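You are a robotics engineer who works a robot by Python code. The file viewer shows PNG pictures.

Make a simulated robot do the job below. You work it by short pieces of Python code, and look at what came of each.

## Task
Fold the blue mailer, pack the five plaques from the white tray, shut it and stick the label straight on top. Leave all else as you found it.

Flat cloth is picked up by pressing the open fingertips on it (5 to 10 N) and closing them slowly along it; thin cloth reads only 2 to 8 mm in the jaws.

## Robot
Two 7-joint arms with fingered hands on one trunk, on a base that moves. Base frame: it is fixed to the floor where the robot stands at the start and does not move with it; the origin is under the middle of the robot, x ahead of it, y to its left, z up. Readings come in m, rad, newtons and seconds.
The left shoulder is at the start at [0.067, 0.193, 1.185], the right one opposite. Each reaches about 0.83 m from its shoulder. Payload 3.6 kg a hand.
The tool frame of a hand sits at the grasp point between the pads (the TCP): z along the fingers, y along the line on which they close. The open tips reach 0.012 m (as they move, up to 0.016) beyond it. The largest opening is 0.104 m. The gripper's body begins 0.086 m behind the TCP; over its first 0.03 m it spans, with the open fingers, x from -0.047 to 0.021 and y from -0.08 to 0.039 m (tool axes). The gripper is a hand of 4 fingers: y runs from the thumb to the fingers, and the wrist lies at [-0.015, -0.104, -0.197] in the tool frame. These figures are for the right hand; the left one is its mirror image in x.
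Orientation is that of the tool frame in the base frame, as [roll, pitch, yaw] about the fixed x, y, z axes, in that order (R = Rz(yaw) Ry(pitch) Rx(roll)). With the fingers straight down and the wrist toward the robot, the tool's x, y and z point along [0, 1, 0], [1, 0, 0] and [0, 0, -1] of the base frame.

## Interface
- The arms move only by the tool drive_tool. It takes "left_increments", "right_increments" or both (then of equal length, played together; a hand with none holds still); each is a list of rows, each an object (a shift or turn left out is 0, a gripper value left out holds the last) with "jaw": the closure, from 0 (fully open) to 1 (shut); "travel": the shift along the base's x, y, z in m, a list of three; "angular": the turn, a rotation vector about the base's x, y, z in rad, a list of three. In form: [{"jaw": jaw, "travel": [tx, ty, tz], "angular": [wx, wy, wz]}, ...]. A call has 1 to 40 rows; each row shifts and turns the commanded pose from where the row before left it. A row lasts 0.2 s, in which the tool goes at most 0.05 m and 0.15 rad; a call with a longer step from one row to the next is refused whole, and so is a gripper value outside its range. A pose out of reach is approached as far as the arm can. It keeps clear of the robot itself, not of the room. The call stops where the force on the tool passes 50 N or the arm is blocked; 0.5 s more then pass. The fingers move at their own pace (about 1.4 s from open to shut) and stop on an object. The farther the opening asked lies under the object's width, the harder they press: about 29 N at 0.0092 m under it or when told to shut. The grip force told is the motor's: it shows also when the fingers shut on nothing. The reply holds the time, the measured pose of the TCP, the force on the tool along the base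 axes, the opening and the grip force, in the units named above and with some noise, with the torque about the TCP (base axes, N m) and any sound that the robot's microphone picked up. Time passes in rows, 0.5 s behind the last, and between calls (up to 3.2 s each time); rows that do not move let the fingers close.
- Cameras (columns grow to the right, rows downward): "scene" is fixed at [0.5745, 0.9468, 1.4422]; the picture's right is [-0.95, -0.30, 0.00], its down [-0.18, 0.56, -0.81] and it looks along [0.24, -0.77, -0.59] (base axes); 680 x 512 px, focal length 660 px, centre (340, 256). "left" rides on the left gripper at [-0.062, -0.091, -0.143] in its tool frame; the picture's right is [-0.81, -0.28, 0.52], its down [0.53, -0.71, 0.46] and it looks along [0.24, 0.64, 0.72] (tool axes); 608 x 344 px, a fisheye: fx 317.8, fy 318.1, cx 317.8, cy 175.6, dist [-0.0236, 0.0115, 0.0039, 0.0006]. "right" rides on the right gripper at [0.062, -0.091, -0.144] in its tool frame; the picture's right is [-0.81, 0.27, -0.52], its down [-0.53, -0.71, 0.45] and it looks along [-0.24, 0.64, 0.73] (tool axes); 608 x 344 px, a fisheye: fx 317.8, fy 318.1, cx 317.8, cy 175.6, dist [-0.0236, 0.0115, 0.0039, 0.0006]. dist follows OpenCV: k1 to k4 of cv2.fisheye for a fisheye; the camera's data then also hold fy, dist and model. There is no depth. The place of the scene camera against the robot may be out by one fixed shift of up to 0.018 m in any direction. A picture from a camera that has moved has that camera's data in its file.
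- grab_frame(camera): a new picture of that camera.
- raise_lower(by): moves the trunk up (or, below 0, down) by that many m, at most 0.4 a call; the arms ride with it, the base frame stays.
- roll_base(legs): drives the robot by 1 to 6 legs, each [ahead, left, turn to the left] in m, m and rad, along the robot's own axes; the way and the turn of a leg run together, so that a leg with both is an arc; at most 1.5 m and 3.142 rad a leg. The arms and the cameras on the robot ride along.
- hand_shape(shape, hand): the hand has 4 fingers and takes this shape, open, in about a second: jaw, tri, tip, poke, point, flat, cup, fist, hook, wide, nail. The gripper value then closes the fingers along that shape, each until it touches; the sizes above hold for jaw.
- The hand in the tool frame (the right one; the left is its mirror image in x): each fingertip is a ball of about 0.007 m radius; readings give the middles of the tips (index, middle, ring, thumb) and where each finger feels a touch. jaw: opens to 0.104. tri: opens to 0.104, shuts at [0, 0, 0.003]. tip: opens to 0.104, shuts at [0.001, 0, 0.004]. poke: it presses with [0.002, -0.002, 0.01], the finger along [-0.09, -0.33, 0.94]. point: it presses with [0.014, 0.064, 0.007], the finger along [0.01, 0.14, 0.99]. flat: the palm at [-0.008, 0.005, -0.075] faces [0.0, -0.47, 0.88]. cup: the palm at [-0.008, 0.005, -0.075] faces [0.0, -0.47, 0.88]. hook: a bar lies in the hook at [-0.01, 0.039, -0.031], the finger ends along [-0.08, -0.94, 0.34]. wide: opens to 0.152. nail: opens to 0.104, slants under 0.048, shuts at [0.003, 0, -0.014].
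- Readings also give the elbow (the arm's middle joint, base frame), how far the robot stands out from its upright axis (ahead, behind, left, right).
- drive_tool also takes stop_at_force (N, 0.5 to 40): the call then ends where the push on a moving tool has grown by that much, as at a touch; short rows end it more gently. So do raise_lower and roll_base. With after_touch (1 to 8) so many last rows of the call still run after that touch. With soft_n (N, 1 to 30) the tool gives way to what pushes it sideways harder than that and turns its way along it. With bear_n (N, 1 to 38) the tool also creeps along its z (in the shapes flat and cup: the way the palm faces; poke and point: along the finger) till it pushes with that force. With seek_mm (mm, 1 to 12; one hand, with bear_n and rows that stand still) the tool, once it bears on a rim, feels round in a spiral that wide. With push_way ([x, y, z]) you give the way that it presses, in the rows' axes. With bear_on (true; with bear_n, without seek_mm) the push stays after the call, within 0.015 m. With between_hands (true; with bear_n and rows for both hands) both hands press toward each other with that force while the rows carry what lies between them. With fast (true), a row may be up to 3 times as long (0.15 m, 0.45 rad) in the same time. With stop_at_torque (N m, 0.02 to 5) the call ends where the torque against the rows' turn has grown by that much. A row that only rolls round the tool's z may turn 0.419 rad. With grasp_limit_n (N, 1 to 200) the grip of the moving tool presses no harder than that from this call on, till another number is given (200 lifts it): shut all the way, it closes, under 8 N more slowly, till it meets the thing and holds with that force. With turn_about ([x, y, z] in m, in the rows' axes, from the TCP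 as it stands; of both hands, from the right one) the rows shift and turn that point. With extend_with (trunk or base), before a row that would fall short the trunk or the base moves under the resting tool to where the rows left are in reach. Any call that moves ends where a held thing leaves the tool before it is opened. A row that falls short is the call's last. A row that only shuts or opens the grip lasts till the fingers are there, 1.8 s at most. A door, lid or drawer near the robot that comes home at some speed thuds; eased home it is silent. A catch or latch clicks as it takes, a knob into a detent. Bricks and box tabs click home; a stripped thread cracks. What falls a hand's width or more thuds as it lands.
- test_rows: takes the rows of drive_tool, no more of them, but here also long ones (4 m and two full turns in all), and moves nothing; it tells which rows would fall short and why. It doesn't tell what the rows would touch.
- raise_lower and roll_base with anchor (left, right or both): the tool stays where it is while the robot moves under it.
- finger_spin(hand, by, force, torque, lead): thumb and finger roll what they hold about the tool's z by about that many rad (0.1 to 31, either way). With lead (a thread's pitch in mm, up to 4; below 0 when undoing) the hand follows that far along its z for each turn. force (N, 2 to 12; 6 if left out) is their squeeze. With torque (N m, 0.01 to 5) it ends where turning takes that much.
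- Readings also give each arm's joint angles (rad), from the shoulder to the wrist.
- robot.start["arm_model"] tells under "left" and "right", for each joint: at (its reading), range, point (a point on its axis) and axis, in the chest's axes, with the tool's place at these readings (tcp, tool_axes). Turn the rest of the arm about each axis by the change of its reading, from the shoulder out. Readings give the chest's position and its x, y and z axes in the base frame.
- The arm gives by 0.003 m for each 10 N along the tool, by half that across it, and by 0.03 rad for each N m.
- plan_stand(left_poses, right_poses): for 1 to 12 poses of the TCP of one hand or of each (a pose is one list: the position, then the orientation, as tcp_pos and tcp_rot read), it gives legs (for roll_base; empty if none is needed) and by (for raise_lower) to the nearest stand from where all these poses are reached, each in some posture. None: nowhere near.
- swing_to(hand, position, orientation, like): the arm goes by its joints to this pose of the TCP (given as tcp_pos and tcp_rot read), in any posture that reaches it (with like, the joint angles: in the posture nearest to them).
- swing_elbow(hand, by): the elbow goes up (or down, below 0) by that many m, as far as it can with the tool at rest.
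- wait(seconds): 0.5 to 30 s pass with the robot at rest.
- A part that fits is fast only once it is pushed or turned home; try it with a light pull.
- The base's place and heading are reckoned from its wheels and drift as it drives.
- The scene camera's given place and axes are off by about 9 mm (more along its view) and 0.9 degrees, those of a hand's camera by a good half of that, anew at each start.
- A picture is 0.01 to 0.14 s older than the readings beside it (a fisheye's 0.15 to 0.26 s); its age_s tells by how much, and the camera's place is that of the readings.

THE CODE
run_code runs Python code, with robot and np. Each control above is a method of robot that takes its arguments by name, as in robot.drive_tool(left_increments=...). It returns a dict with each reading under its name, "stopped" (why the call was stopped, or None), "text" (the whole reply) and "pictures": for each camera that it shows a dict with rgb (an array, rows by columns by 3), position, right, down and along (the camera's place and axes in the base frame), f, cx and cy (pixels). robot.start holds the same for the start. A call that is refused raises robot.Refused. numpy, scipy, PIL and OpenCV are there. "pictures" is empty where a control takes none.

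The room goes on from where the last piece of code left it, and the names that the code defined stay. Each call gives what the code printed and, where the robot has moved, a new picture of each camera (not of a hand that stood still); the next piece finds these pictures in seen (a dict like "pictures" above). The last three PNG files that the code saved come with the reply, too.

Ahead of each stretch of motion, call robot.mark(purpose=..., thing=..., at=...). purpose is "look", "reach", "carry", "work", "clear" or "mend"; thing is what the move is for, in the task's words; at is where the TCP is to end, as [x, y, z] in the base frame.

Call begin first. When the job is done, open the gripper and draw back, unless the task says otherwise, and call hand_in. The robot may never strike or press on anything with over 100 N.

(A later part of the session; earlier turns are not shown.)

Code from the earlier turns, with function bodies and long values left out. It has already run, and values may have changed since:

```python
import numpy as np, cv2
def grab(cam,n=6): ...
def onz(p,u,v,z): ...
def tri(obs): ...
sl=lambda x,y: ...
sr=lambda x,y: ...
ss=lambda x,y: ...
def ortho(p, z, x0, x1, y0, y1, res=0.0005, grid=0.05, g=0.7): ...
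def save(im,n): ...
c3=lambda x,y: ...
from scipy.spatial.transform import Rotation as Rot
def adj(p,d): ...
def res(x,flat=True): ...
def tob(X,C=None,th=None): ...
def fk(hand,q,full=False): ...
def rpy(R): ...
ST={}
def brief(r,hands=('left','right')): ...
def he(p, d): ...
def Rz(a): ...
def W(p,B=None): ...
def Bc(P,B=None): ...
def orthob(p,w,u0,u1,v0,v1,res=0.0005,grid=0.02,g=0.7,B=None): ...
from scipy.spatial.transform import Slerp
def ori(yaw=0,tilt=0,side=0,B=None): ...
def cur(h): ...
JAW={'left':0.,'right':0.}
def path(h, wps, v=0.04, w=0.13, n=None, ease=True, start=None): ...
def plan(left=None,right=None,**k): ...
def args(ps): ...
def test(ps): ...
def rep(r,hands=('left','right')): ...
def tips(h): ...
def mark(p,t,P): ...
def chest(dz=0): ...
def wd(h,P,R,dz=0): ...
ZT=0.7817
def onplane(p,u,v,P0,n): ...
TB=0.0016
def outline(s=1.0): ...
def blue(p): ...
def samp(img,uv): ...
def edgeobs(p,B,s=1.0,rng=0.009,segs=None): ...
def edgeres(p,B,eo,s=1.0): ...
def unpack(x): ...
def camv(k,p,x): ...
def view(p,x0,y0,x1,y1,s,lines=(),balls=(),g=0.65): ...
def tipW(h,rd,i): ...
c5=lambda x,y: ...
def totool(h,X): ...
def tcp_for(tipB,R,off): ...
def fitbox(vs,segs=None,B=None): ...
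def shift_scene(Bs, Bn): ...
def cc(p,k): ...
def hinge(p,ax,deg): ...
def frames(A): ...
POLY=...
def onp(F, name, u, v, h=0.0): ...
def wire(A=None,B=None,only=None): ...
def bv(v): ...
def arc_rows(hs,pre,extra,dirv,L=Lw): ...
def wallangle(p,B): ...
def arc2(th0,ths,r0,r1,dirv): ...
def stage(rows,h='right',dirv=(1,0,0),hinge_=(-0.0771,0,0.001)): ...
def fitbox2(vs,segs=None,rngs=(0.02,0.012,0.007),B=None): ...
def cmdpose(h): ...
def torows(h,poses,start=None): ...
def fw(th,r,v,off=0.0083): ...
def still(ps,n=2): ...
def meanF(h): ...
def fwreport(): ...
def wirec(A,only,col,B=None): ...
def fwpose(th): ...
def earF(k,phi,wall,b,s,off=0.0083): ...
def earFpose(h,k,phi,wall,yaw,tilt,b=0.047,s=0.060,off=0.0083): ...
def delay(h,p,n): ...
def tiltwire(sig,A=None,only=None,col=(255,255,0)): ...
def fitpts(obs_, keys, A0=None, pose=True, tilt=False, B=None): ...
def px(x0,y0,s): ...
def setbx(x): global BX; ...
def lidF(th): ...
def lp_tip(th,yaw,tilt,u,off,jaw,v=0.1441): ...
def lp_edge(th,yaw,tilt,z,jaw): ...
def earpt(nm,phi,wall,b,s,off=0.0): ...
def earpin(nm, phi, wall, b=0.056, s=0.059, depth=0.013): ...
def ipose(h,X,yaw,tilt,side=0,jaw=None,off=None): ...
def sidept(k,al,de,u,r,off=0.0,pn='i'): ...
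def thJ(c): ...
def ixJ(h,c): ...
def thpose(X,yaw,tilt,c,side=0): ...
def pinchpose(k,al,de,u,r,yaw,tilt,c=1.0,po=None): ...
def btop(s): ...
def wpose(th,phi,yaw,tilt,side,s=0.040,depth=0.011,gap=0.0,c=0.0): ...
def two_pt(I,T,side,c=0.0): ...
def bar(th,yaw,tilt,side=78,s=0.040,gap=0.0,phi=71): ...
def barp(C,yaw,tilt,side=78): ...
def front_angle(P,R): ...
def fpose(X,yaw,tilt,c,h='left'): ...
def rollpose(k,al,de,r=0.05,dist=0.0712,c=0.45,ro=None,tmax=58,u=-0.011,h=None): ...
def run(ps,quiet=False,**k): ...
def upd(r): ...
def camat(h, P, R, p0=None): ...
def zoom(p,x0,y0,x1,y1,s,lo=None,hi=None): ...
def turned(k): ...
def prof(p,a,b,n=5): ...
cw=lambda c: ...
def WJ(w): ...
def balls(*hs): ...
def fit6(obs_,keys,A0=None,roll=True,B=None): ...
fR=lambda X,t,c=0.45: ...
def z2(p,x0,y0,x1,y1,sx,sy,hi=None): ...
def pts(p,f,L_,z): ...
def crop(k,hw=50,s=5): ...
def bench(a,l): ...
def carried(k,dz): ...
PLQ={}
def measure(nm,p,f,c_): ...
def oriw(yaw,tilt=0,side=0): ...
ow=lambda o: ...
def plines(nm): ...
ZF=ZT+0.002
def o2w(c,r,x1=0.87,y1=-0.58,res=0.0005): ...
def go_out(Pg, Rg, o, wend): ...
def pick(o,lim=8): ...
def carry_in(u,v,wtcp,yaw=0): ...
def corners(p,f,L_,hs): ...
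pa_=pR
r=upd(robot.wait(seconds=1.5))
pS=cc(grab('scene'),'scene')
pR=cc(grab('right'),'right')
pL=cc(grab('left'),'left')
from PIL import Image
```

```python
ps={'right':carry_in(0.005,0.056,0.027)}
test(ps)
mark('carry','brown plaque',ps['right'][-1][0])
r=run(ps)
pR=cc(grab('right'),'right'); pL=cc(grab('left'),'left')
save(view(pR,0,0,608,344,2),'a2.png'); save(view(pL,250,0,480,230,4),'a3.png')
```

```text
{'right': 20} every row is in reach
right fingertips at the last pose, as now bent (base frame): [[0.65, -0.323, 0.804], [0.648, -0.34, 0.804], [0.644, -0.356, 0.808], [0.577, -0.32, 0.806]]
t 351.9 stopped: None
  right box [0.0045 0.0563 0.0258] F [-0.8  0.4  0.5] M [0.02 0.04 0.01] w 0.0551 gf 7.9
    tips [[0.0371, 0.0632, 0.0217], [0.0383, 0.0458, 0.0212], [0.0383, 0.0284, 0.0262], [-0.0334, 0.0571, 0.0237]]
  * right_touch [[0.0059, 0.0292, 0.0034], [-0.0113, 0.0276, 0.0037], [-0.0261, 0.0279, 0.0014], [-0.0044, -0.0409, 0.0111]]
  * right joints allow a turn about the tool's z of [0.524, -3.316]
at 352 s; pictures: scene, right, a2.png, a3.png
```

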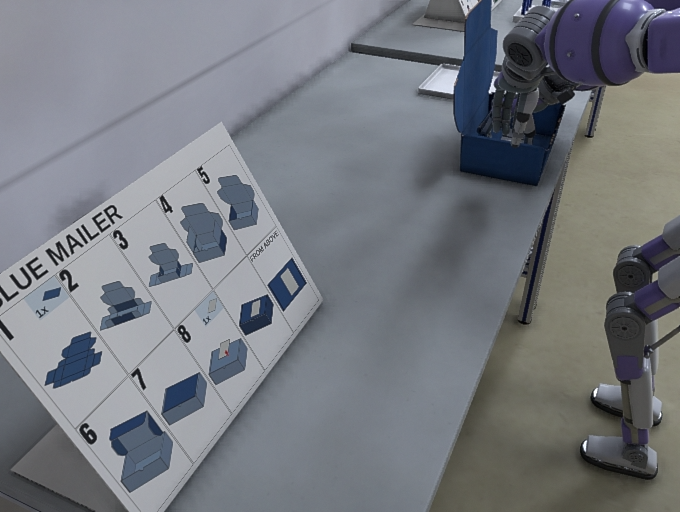

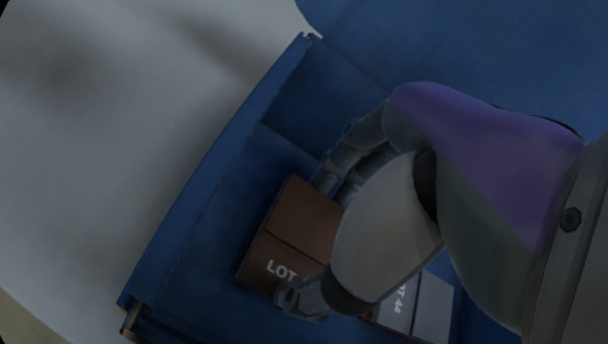

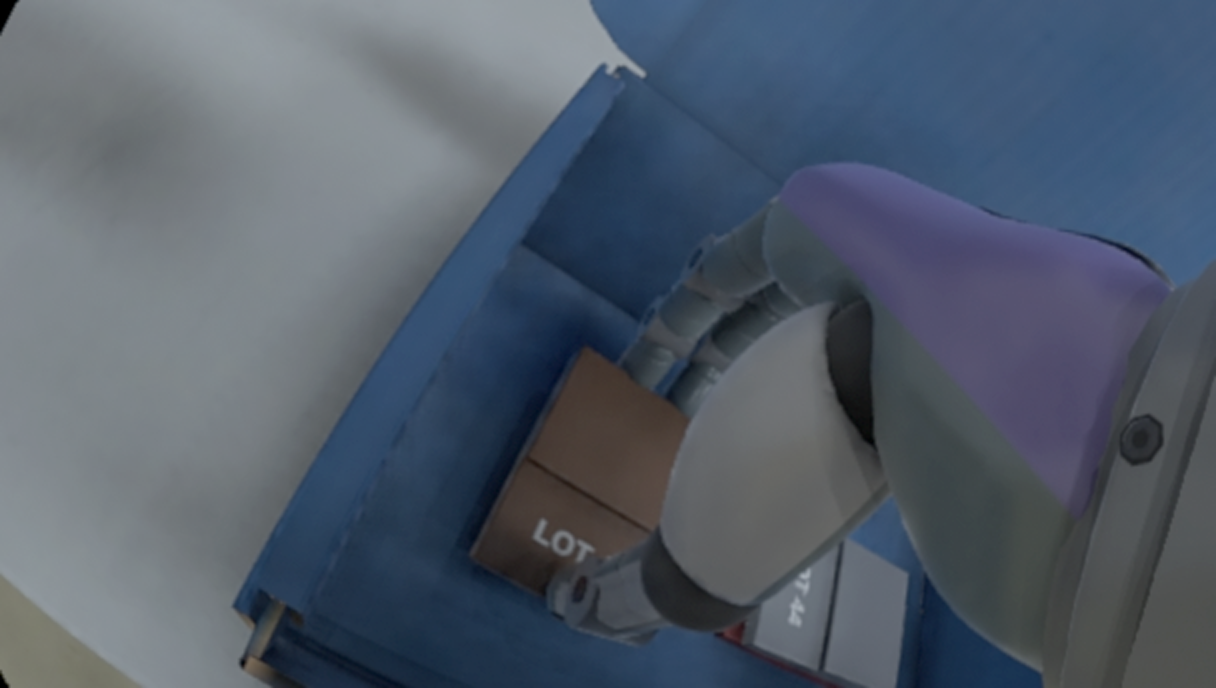

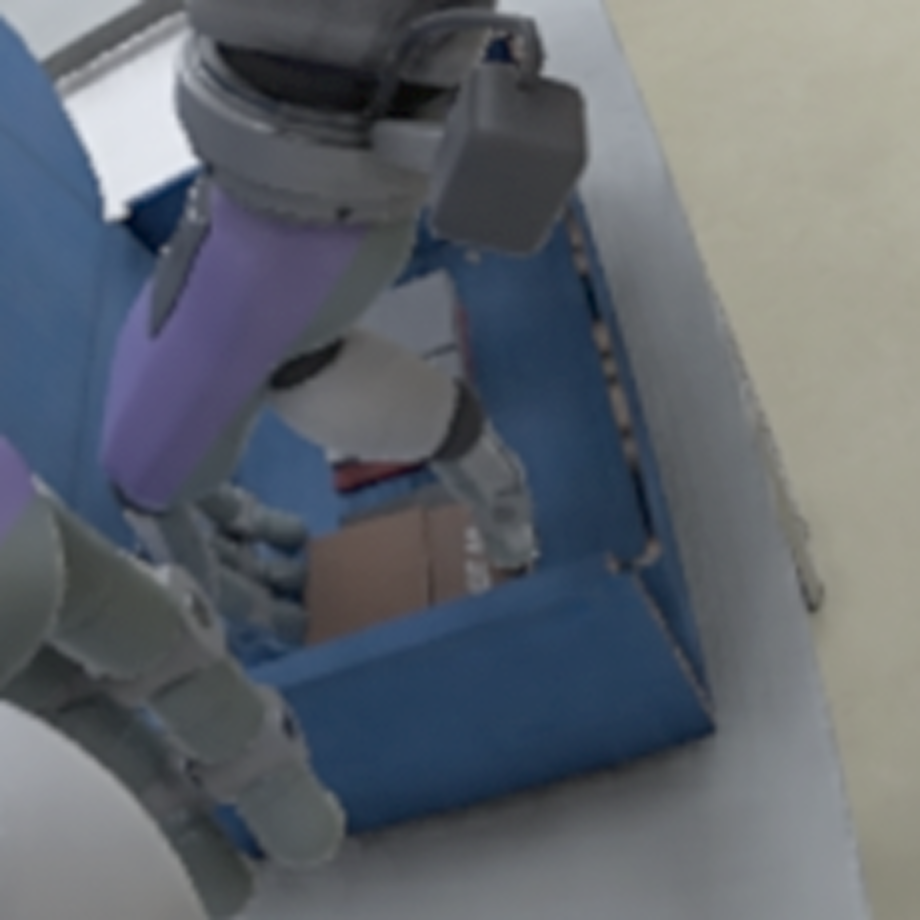

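```python
def go_out2(Pg,Rg,o0,o,wend):
    P,R=cur('right'); b=Bc(P); g=Bc(Pg); sl=Slerp([0,1],Rot.from_matrix([R,Rg])); m=lambda k:sl(k).as_matrix()
    j0=JAW['right']; JAW['right']=ow(o0)
    wps=[(W([b[0],b[1],0.06]),R,ow(o0)),(W([b[0],b[1]-0.02,0.10]),R,ow(o0)),(W([0.004,-0.12,0.113]),m(0.05),ow(o0)),(W([0.012,-0.225,0.108]),m(0.6),(ow(o)+ow(o0))/2),
         (W([0.15*0.012+0.85*g[0],g[1],0.075]),m(0.95),ow(o)),(np.r_[Pg[:2],ZT+wend+0.018],Rg,ow(o)),(np.r_[Pg[:2],ZT+wend],Rg,ow(o))]
    pr=[(P+[0,0,0.0005],R,ow(o0-0.008)),(P+[0,0,0.001],R,ow(o0)),(P+[0,0,0.004],R,ow(o0))]+path('right',wps,v=0.036,start=(P+[0,0,0.004],R)); JAW['right']=j0
    return pr
aT=PLQ['tan']['ang']-np.pi; eT=np.array([np.cos(aT),np.sin(aT)]); nT=np.array([-eT[1],eT[0]])
Rg=oriw(np.degrees(aT),0); Pg=np.r_[PLQ['tan']['C']+0.004*eT+0.003*nT,ZT+0.034]
print(Rg.round(2),Bc(Pg))
ps={'right':go_out2(Pg,Rg,0.074,0.078,0.034)}
test(ps)
```

```text
[[ 0.31  0.95  0.  ]
 [ 0.95 -0.31  0.  ]
 [ 0.    0.   -1.  ]] [ 0.0434 -0.2631  0.034 ]
{'right': 17} every row is in reach
right fingertips at the last pose, as now bent (base frame): [[0.647, -0.651, 0.812], [0.643, -0.667, 0.812], [0.637, -0.683, 0.816], [0.578, -0.634, 0.813]]
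at 352 s; pictures: scene
```

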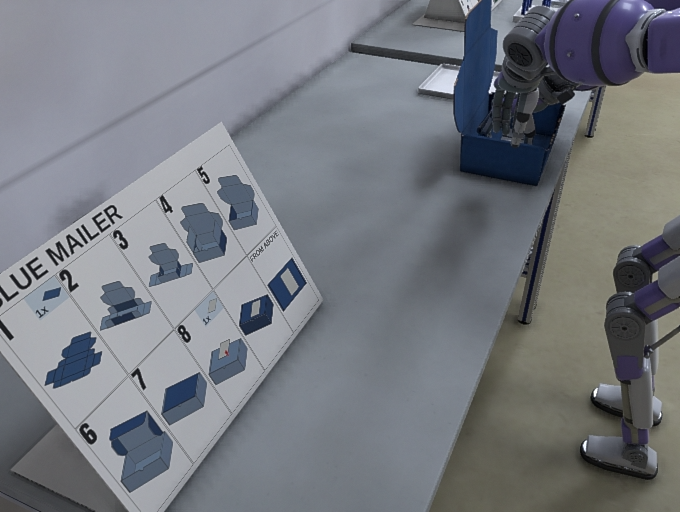

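```python
mark('reach','tan plaque',Pg)
r=run(ps)
pR=cc(grab('right'),'right'); pL=cc(grab('left'),'left')
save(view(pR,200,130,400,344,5,lines=[plines('tan')],balls=balls('right')),'a2.png'); save(view(pL,250,0,480,230,4),'a3.png')
```

```text
t 356.8 stopped: None
  right box [ 0.0475 -0.2631  0.0354] F [-0.6 -0.5 -0.2] M [ 0.   -0.01  0.01] w 0.0773 gf 0.0
    tips [[0.0935, -0.2659, 0.0306], [0.0909, -0.2829, 0.0318], [0.0869, -0.3, 0.0357], [0.0012, -0.254, 0.0331]]
  * right joints allow a turn about the tool's z of [0.698, -4.189]
at 357 s; pictures: scene, right, a2.png, a3.png
```

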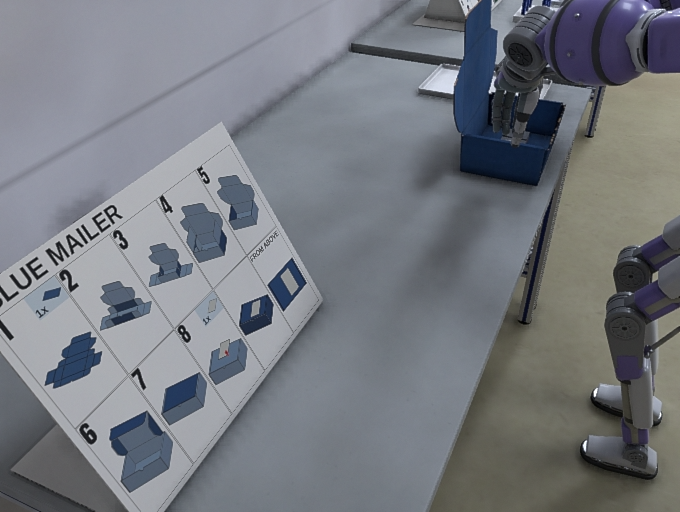

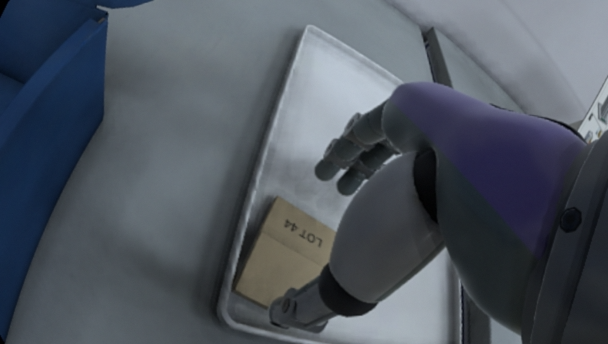

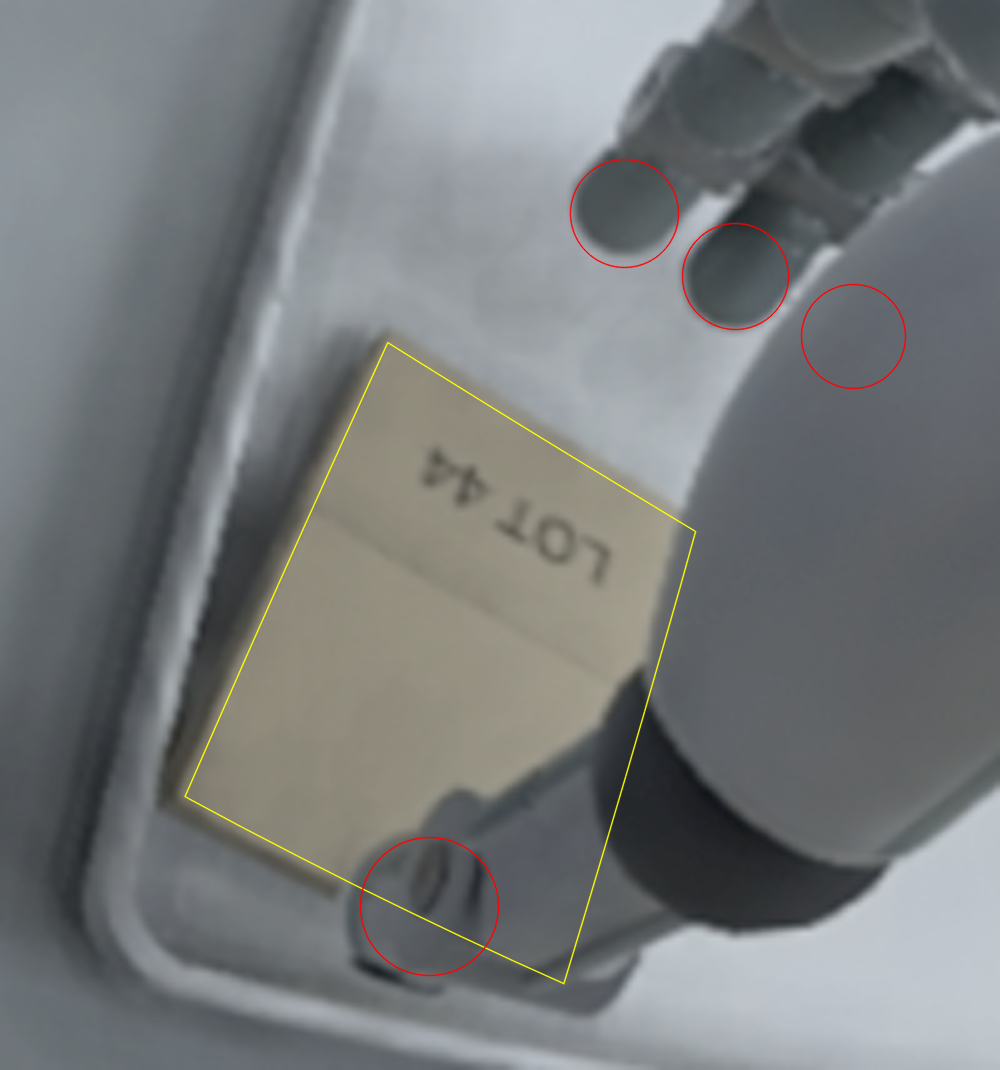

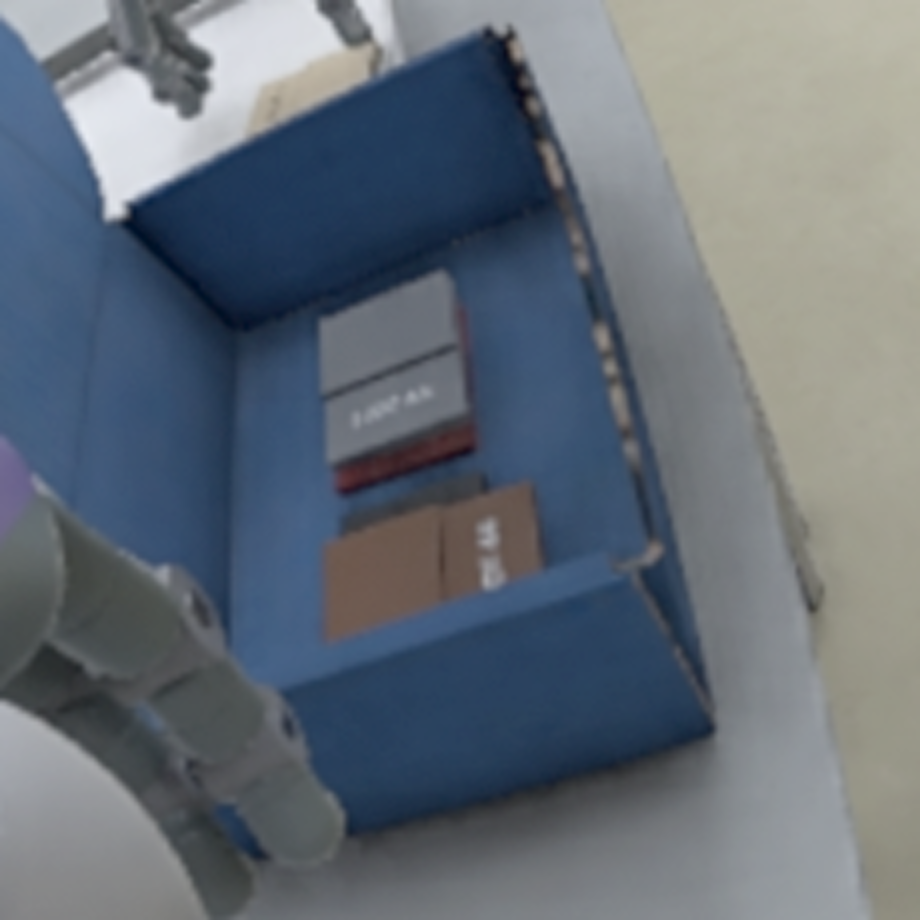

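```python
def toimg(x,y,x0=200,y0=130,s=5): return (x+.5)/s-.5+x0,(y+.5)/s-.5+y0
P,R=cur('right')
def tl(X): return (R.T@(X-P)).round(4)
for nm,(x,y),z in [('thick top corner',(180,790),ZF+0.009),('thick top edge',(335,880),ZF+0.009),('thick bottom',(335,897),ZF),('thin top L',(385,338),ZF+0.006),('thin top R',(685,510),ZF+0.006),
   ('rim inner top',(200,965),ZF+0.0115),('rim inner top',(400,1005),ZF+0.0115),('rim inner top',(600,1045),ZF+0.0115),('rim floor',(200,935),ZF),('rim floor',(330,965),ZF)]:
    X=onz(pR,*toimg(x,y),z); print(nm,tl(X))
print(ST['right_fingertips'], ZF-ZT)
```

```text
thick top corner [ 0.023  -0.0417  0.0247]
thick top edge [ 0.0029 -0.0428  0.0246]
thick bottom [-0.0009 -0.0423  0.0336]
thin top L [0.0225 0.0251 0.0274]
thin top R [-0.026   0.0267  0.0272]
rim inner top [ 0.0141 -0.059   0.0222]
rim inner top [-0.0085 -0.0536  0.0221]
rim inner top [-0.0339 -0.0487  0.022 ]
rim floor [ 0.0123 -0.0537  0.0337]
rim floor [-0.0034 -0.0502  0.0336]
[[0.0059, 0.0458, 0.0046], [-0.0113, 0.0464, 0.0033], [-0.0288, 0.0457, -0.0006], [0.0002, -0.0471, 0.0025]] 0.0020000000000000018
at 357 s; pictures: none, as the robot has not moved
```

```python
P,R=cur('right'); G=P+R@np.array([0.0095,-0.002,0]); j=JAW['right']
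rows=[(np.r_[(0.5*P+0.5*G)[:2],ZT+0.032],R,j),(np.r_[G[:2],ZT+0.028],R,j),(np.r_[G[:2],ZT+0.023],R,j),(np.r_[G[:2],ZT+0.019],R,j),(np.r_[G[:2],ZT+0.015],R,j)]
mark('reach','tan plaque',rows[-1][0])
r=run({'right':rows},stop_at_force=4)
pR=cc(grab('right'),'right')
save(view(pR,200,130,400,344,5,lines=[plines('tan')],balls=balls('right')),'a2.png')
```

```text
t 358.3 stopped: None
  right box [ 0.0463 -0.2544  0.0146] F [-0.1  0.6 -0.1] M [-0.03  0.02 -0.02] w 0.0774 gf 0.0
    tips [[0.0923, -0.2572, 0.0099], [0.0897, -0.2742, 0.0111], [0.0857, -0.2913, 0.015], [0.0, -0.2453, 0.0122]]
  * right joints allow a turn about the tool's z of [0.698, -4.189]
at 358 s; pictures: scene, right, a2.png
```

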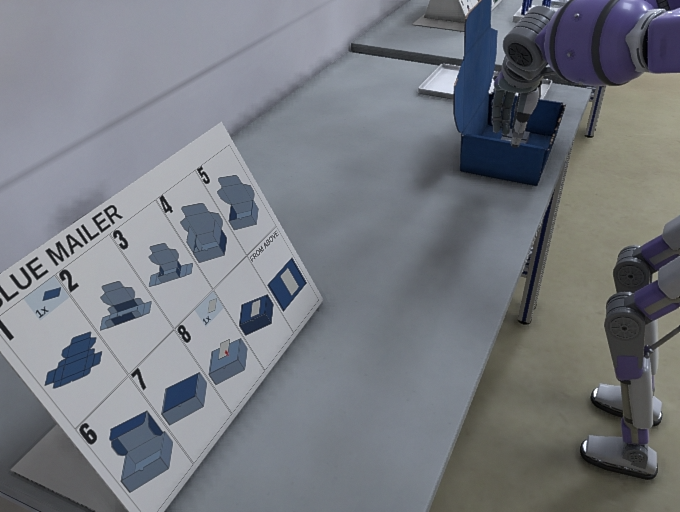

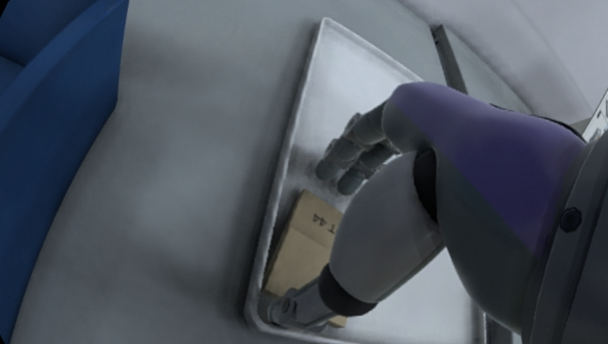

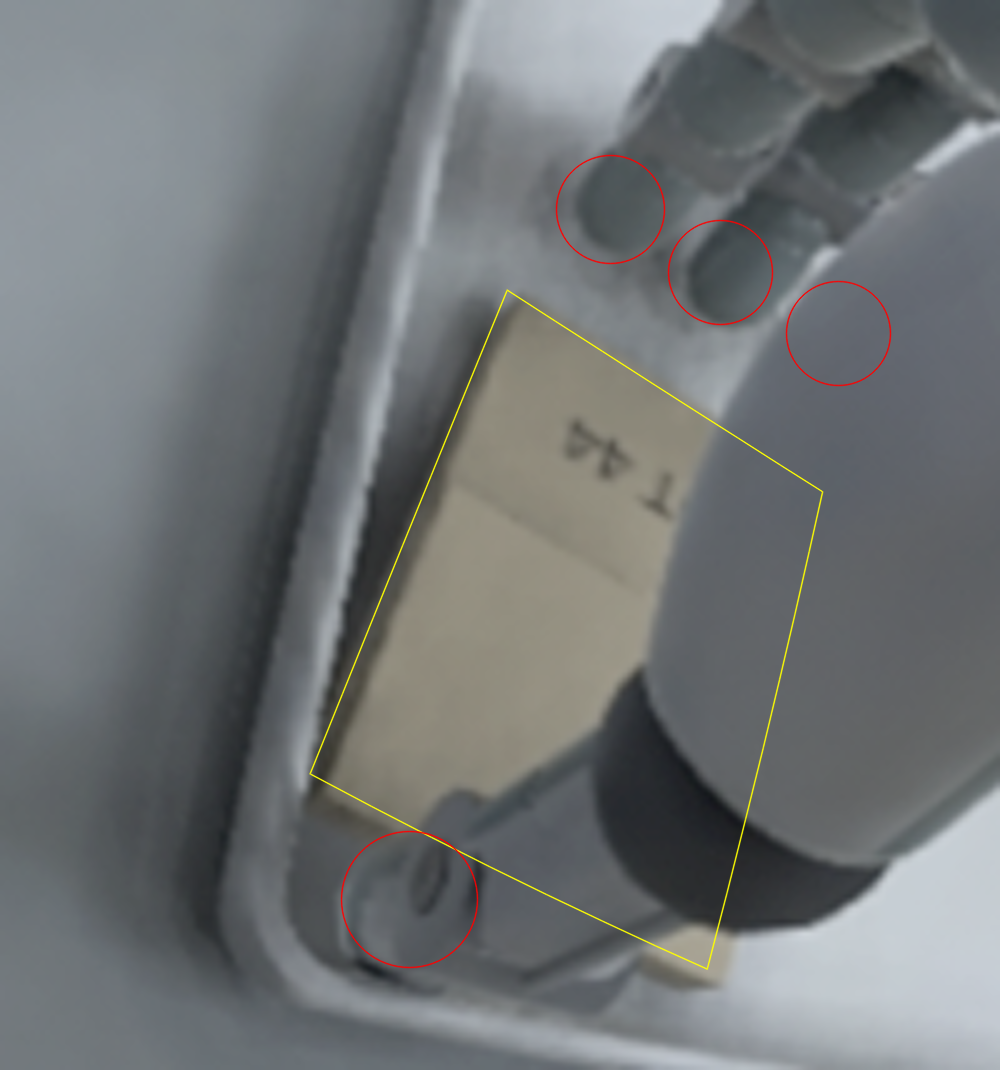

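```python
mark('carry','tan plaque',W([0.006,-0.054,0.036]))
r=pick(0.078)
pR=cc(grab('right'),'right')
save(view(pR,200,130,400,344,5,balls=balls('right')),'a2.png')
```

```text
t 360.2 stopped: None
  right box [ 0.0472 -0.2536  0.0142] F [-1.4  0.1  5. ] M [-0.03 -0.08 -0.01] w 0.0648 gf 7.6
    tips [[0.0867, -0.2555, 0.0106], [0.0834, -0.2722, 0.0113], [0.0761, -0.2873, 0.0143], [0.0061, -0.2454, 0.0108]]
  * left_mean force [0.14, -0.13, 0.14]
  * right_mean force [0.18, -0.17, 3.2]
  * right_touch [[0.0066, 0.0339, 0.0064], [-0.0104, 0.0358, 0.0094], [-0.0274, 0.0328, 0.0066], [0.0007, -0.0382, 0.0042]]
  * right joints allow a turn about the tool's z of [0.698, -4.189]
TCP w 0.0142
t 361.4 stopped: None
  right box [ 0.0479 -0.2546  0.0389] F [ 0.2 -0.2 -0.2] M [-0.02 -0.03  0.02] w 0.0581 gf 8.2
    tips [[0.0844, -0.2557, 0.0352], [0.0829, -0.2726, 0.0351], [0.0716, -0.2875, 0.0391], [0.0104, -0.2459, 0.036]]
  * right_touch [[0.0096, 0.0378, 0.0113], [-0.0108, 0.0369, 0.0118], None, [0.0003, -0.0322, 0.0028]]
  * right joints allow a turn about the tool's z of [0.698, -4.189]
at 361 s; pictures: scene, right, a2.png
```

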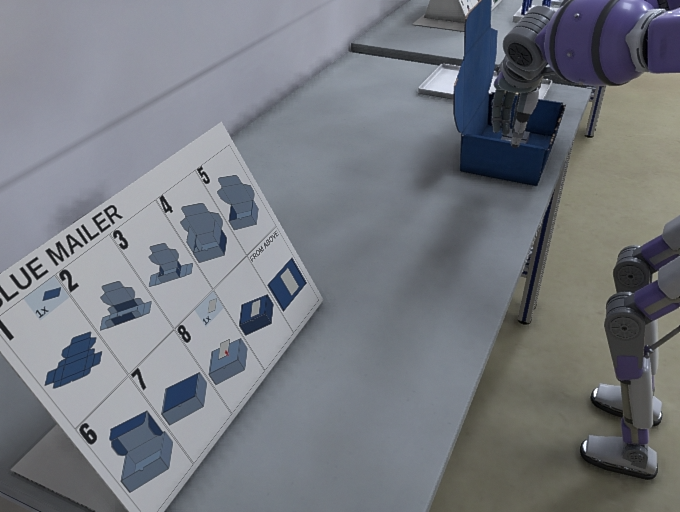

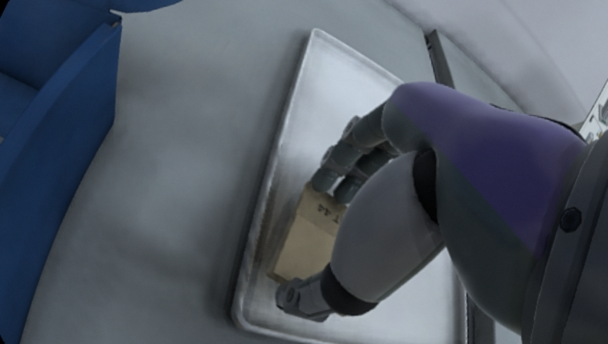

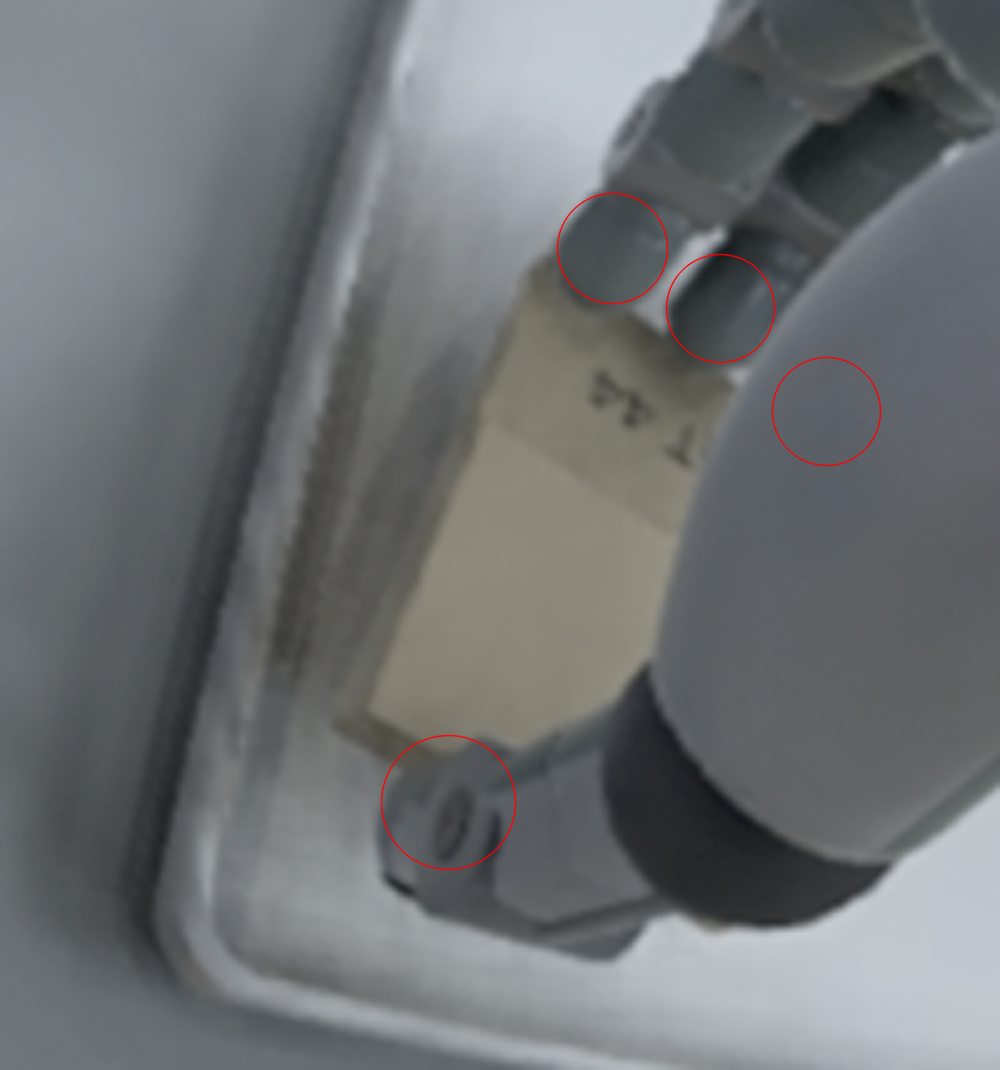

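```python
ps={'right':carry_in(0.003,-0.043,0.037)}
print([Bc(p[0]).round(3).tolist() for p in ps['right']])
test(ps)
mark('carry','tan plaque',ps['right'][-1][0])
r=run(ps)
pR=cc(grab('right'),'right'); pL=cc(grab('left'),'left')
save(view(pR,0,0,608,344,2),'a2.png'); save(view(pL,250,0,480,230,4),'a3.png')
```

```text
[[0.045, -0.255, 0.054], [0.035, -0.254, 0.081], [0.015, -0.241, 0.105], [0.01, -0.22, 0.11], [0.008, -0.191, 0.112], [0.007, -0.158, 0.114], [0.005, -0.127, 0.114], [0.004, -0.094, 0.112], [0.003, -0.063, 0.106], [0.003, -0.049, 0.091], [0.003, -0.043, 0.058], [0.003, -0.043, 0.043], [0.003, -0.043, 0.039], [0.003, -0.043, 0.037], [0.003, -0.043, 0.037]]
{'right': 15} every row is in reach
right fingertips at the last pose, as now bent (base frame): [[0.635, -0.42, 0.814], [0.635, -0.437, 0.814], [0.625, -0.453, 0.818], [0.561, -0.417, 0.814]]
t 364.5 stopped: None
  right box [ 0.0016 -0.0414  0.0367] F [ 0.4 -0.5 -0.3] M [ 0.01 -0.01 -0.02] w 0.0579 gf 8.0
    tips [[0.0377, -0.0356, 0.0332], [0.0394, -0.0525, 0.0333], [0.0311, -0.0693, 0.0373], [-0.0353, -0.041, 0.0331]]
  * right_touch [[0.0105, 0.0378, 0.0113], [-0.0123, 0.0377, 0.0118], None, [-0.0003, -0.0316, 0.0029]]
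  * right joints allow a turn about the tool's z of [0.349, -4.538]
at 365 s; pictures: scene, right, a2.png, a3.png
```

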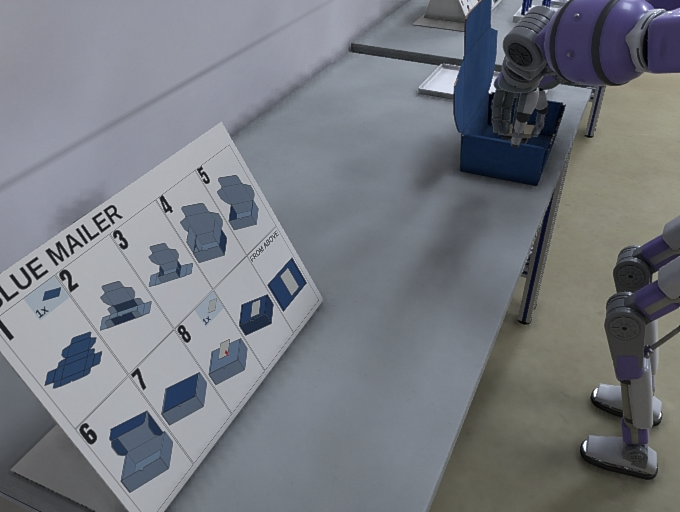

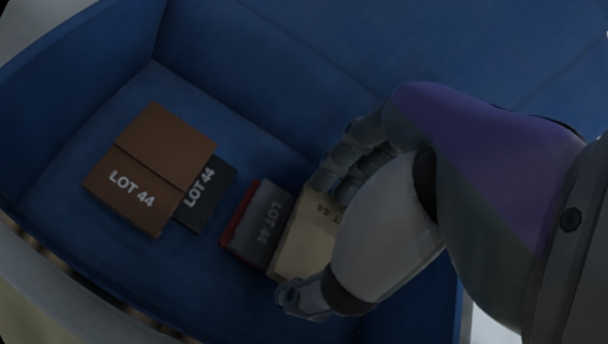

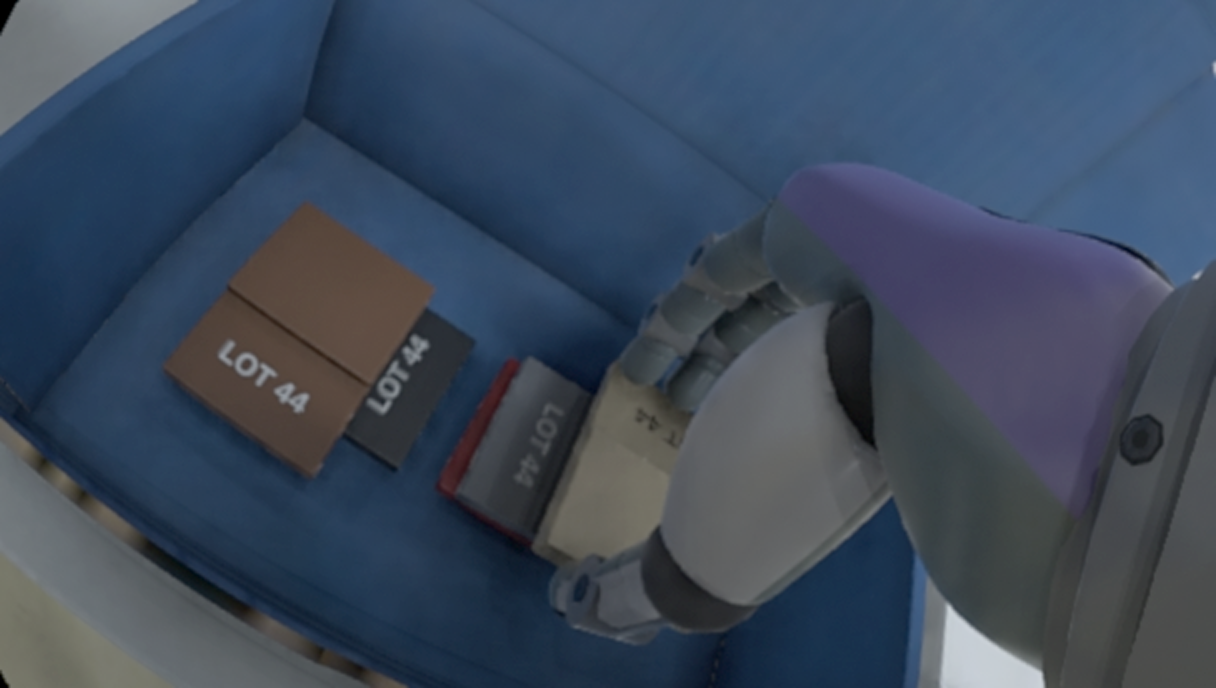

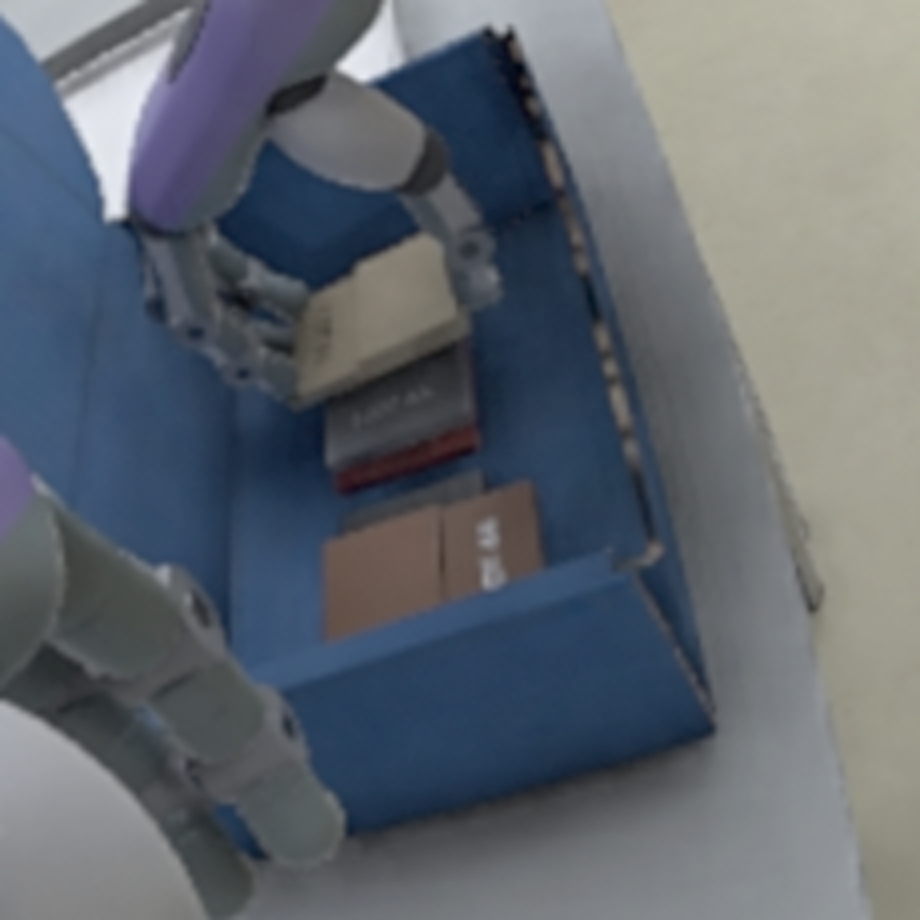

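```python
pS=cc(grab('scene',10),'scene')
save(view(pS,430,0,600,200,5,lines=wire(only=['lid','tuck','dL','dR','oL','back','front'])),'a1.png')
save(view(pL,60,0,480,240,3,lines=wire(only=['lid','tuck','dL','dR','oL','oR','iR','back','front'])),'a2.png')
save(view(pR,0,0,608,344,2,lines=wire(only=['lid','tuck','dL','dR','oL','iL','iR','back','front']),g=0.5),'a3.png')
print(POLY['tuck'],POLY['lid'],POLY['dL'],POLY['oL'],POLY['sL'],POLY['iL'],TB)
```

```text
[(0.3095, -0.106), (0.362, -0.106), (0.376, -0.1), (0.382, -0.086), (0.382, 0.086), (0.376, 0.1), (0.362, 0.106), (0.3095, 0.106)] [(0.158, -0.111), (0.3095, -0.111), (0.3095, 0.111), (0.158, 0.111)] [(0.1595, 0.111), (0.165, 0.13), (0.176, 0.146), (0.195, 0.163), (0.224, 0.18), (0.278, 0.18), (0.302, 0.111)] [(-0.0785, 0.12), (-0.0785, 0.2005), (0.0785, 0.2005), (0.0785, 0.12)] [(-0.075, 0.2005), (-0.075, 0.2075), (0.075, 0.2075), (0.075, 0.2005)] [(-0.075, 0.2075), (-0.0715, 0.283), (0.0715, 0.283), (0.075, 0.2075)] 0.0016
at 365 s; pictures: a1.png, a2.png, a3.png
```

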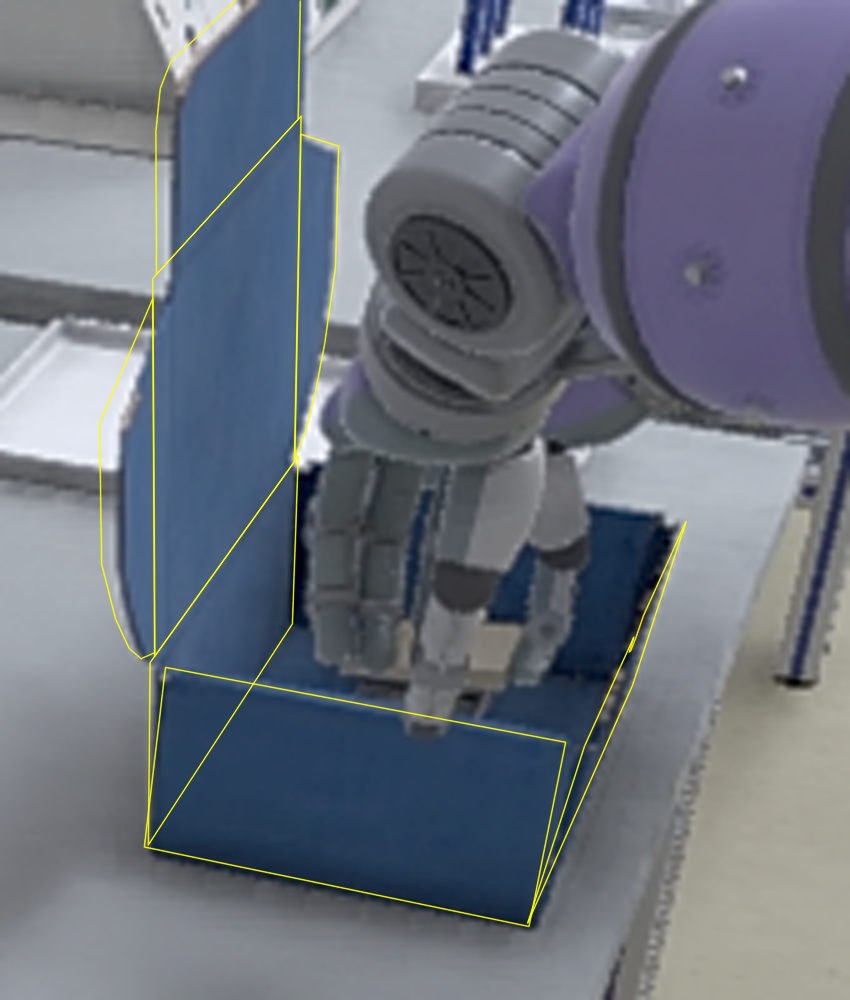

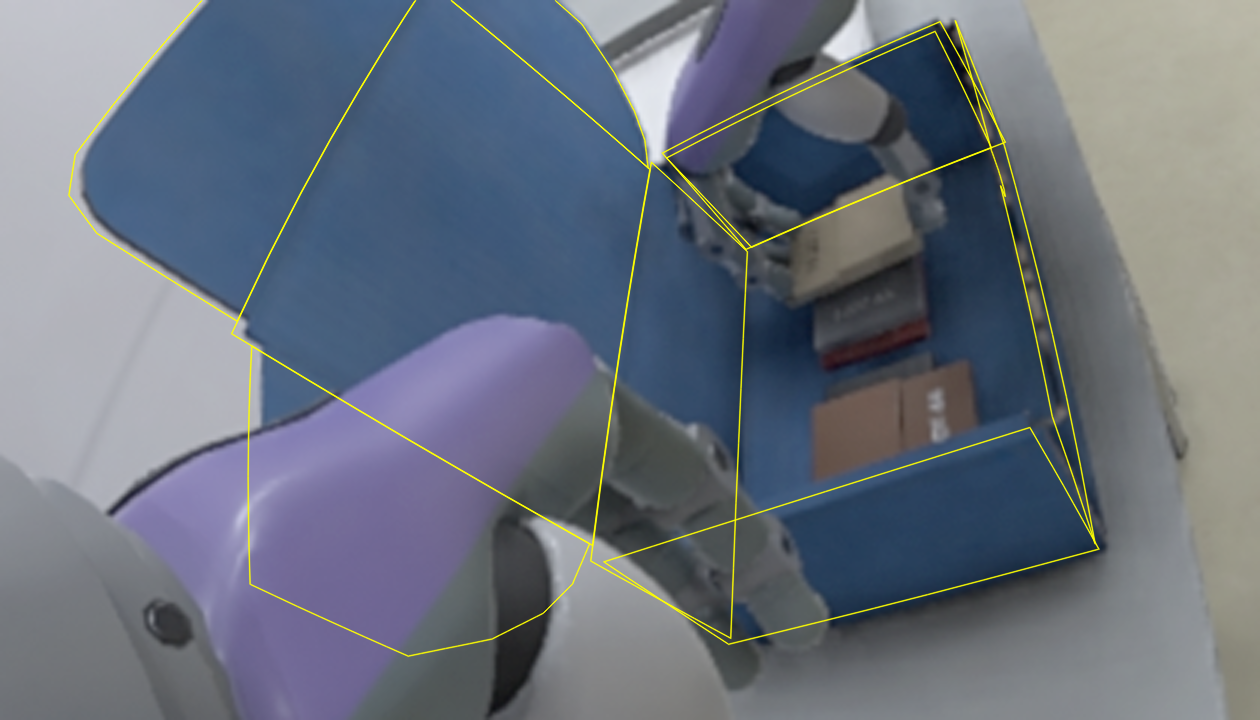

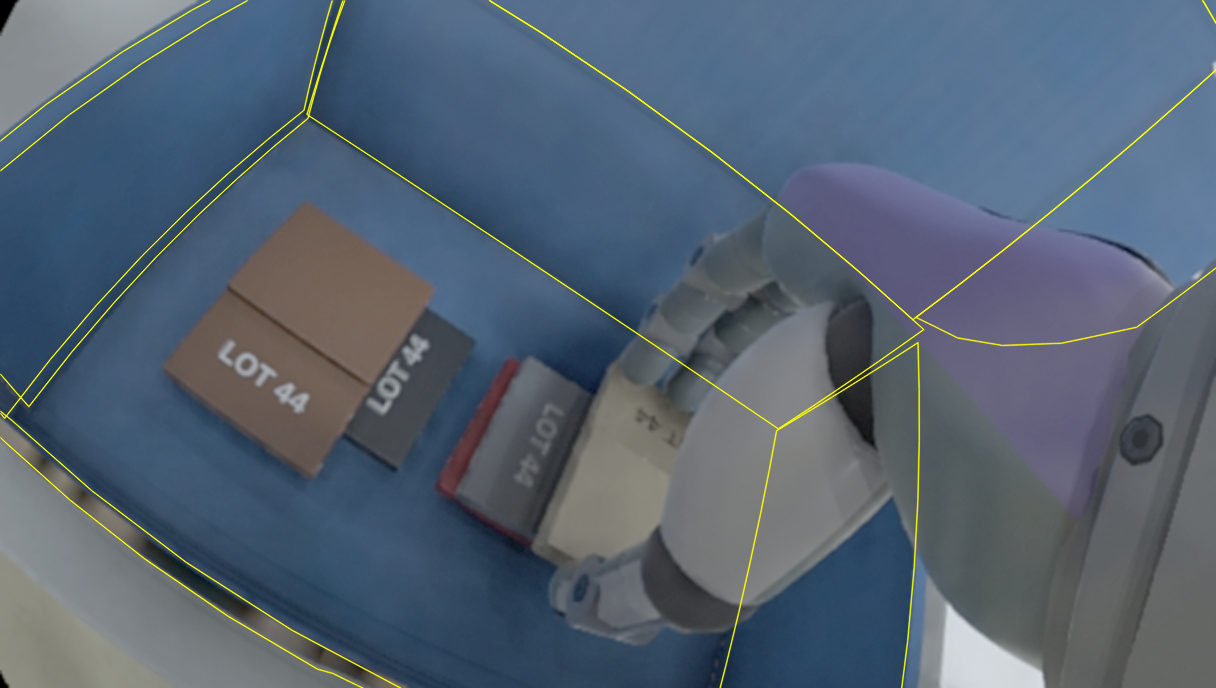

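```python
pL=cc(grab('left',12),'left')
save(view(pL,70,20,190,150,8,g=0.8),'a1.png')
save(view(pL,340,0,450,200,6,g=0.5),'a2.png')
save(view(pS,440,0,580,195,6,g=0.55),'a3.png')
```

```text
at 365 s; pictures: a1.png, a2.png, a3.png
```

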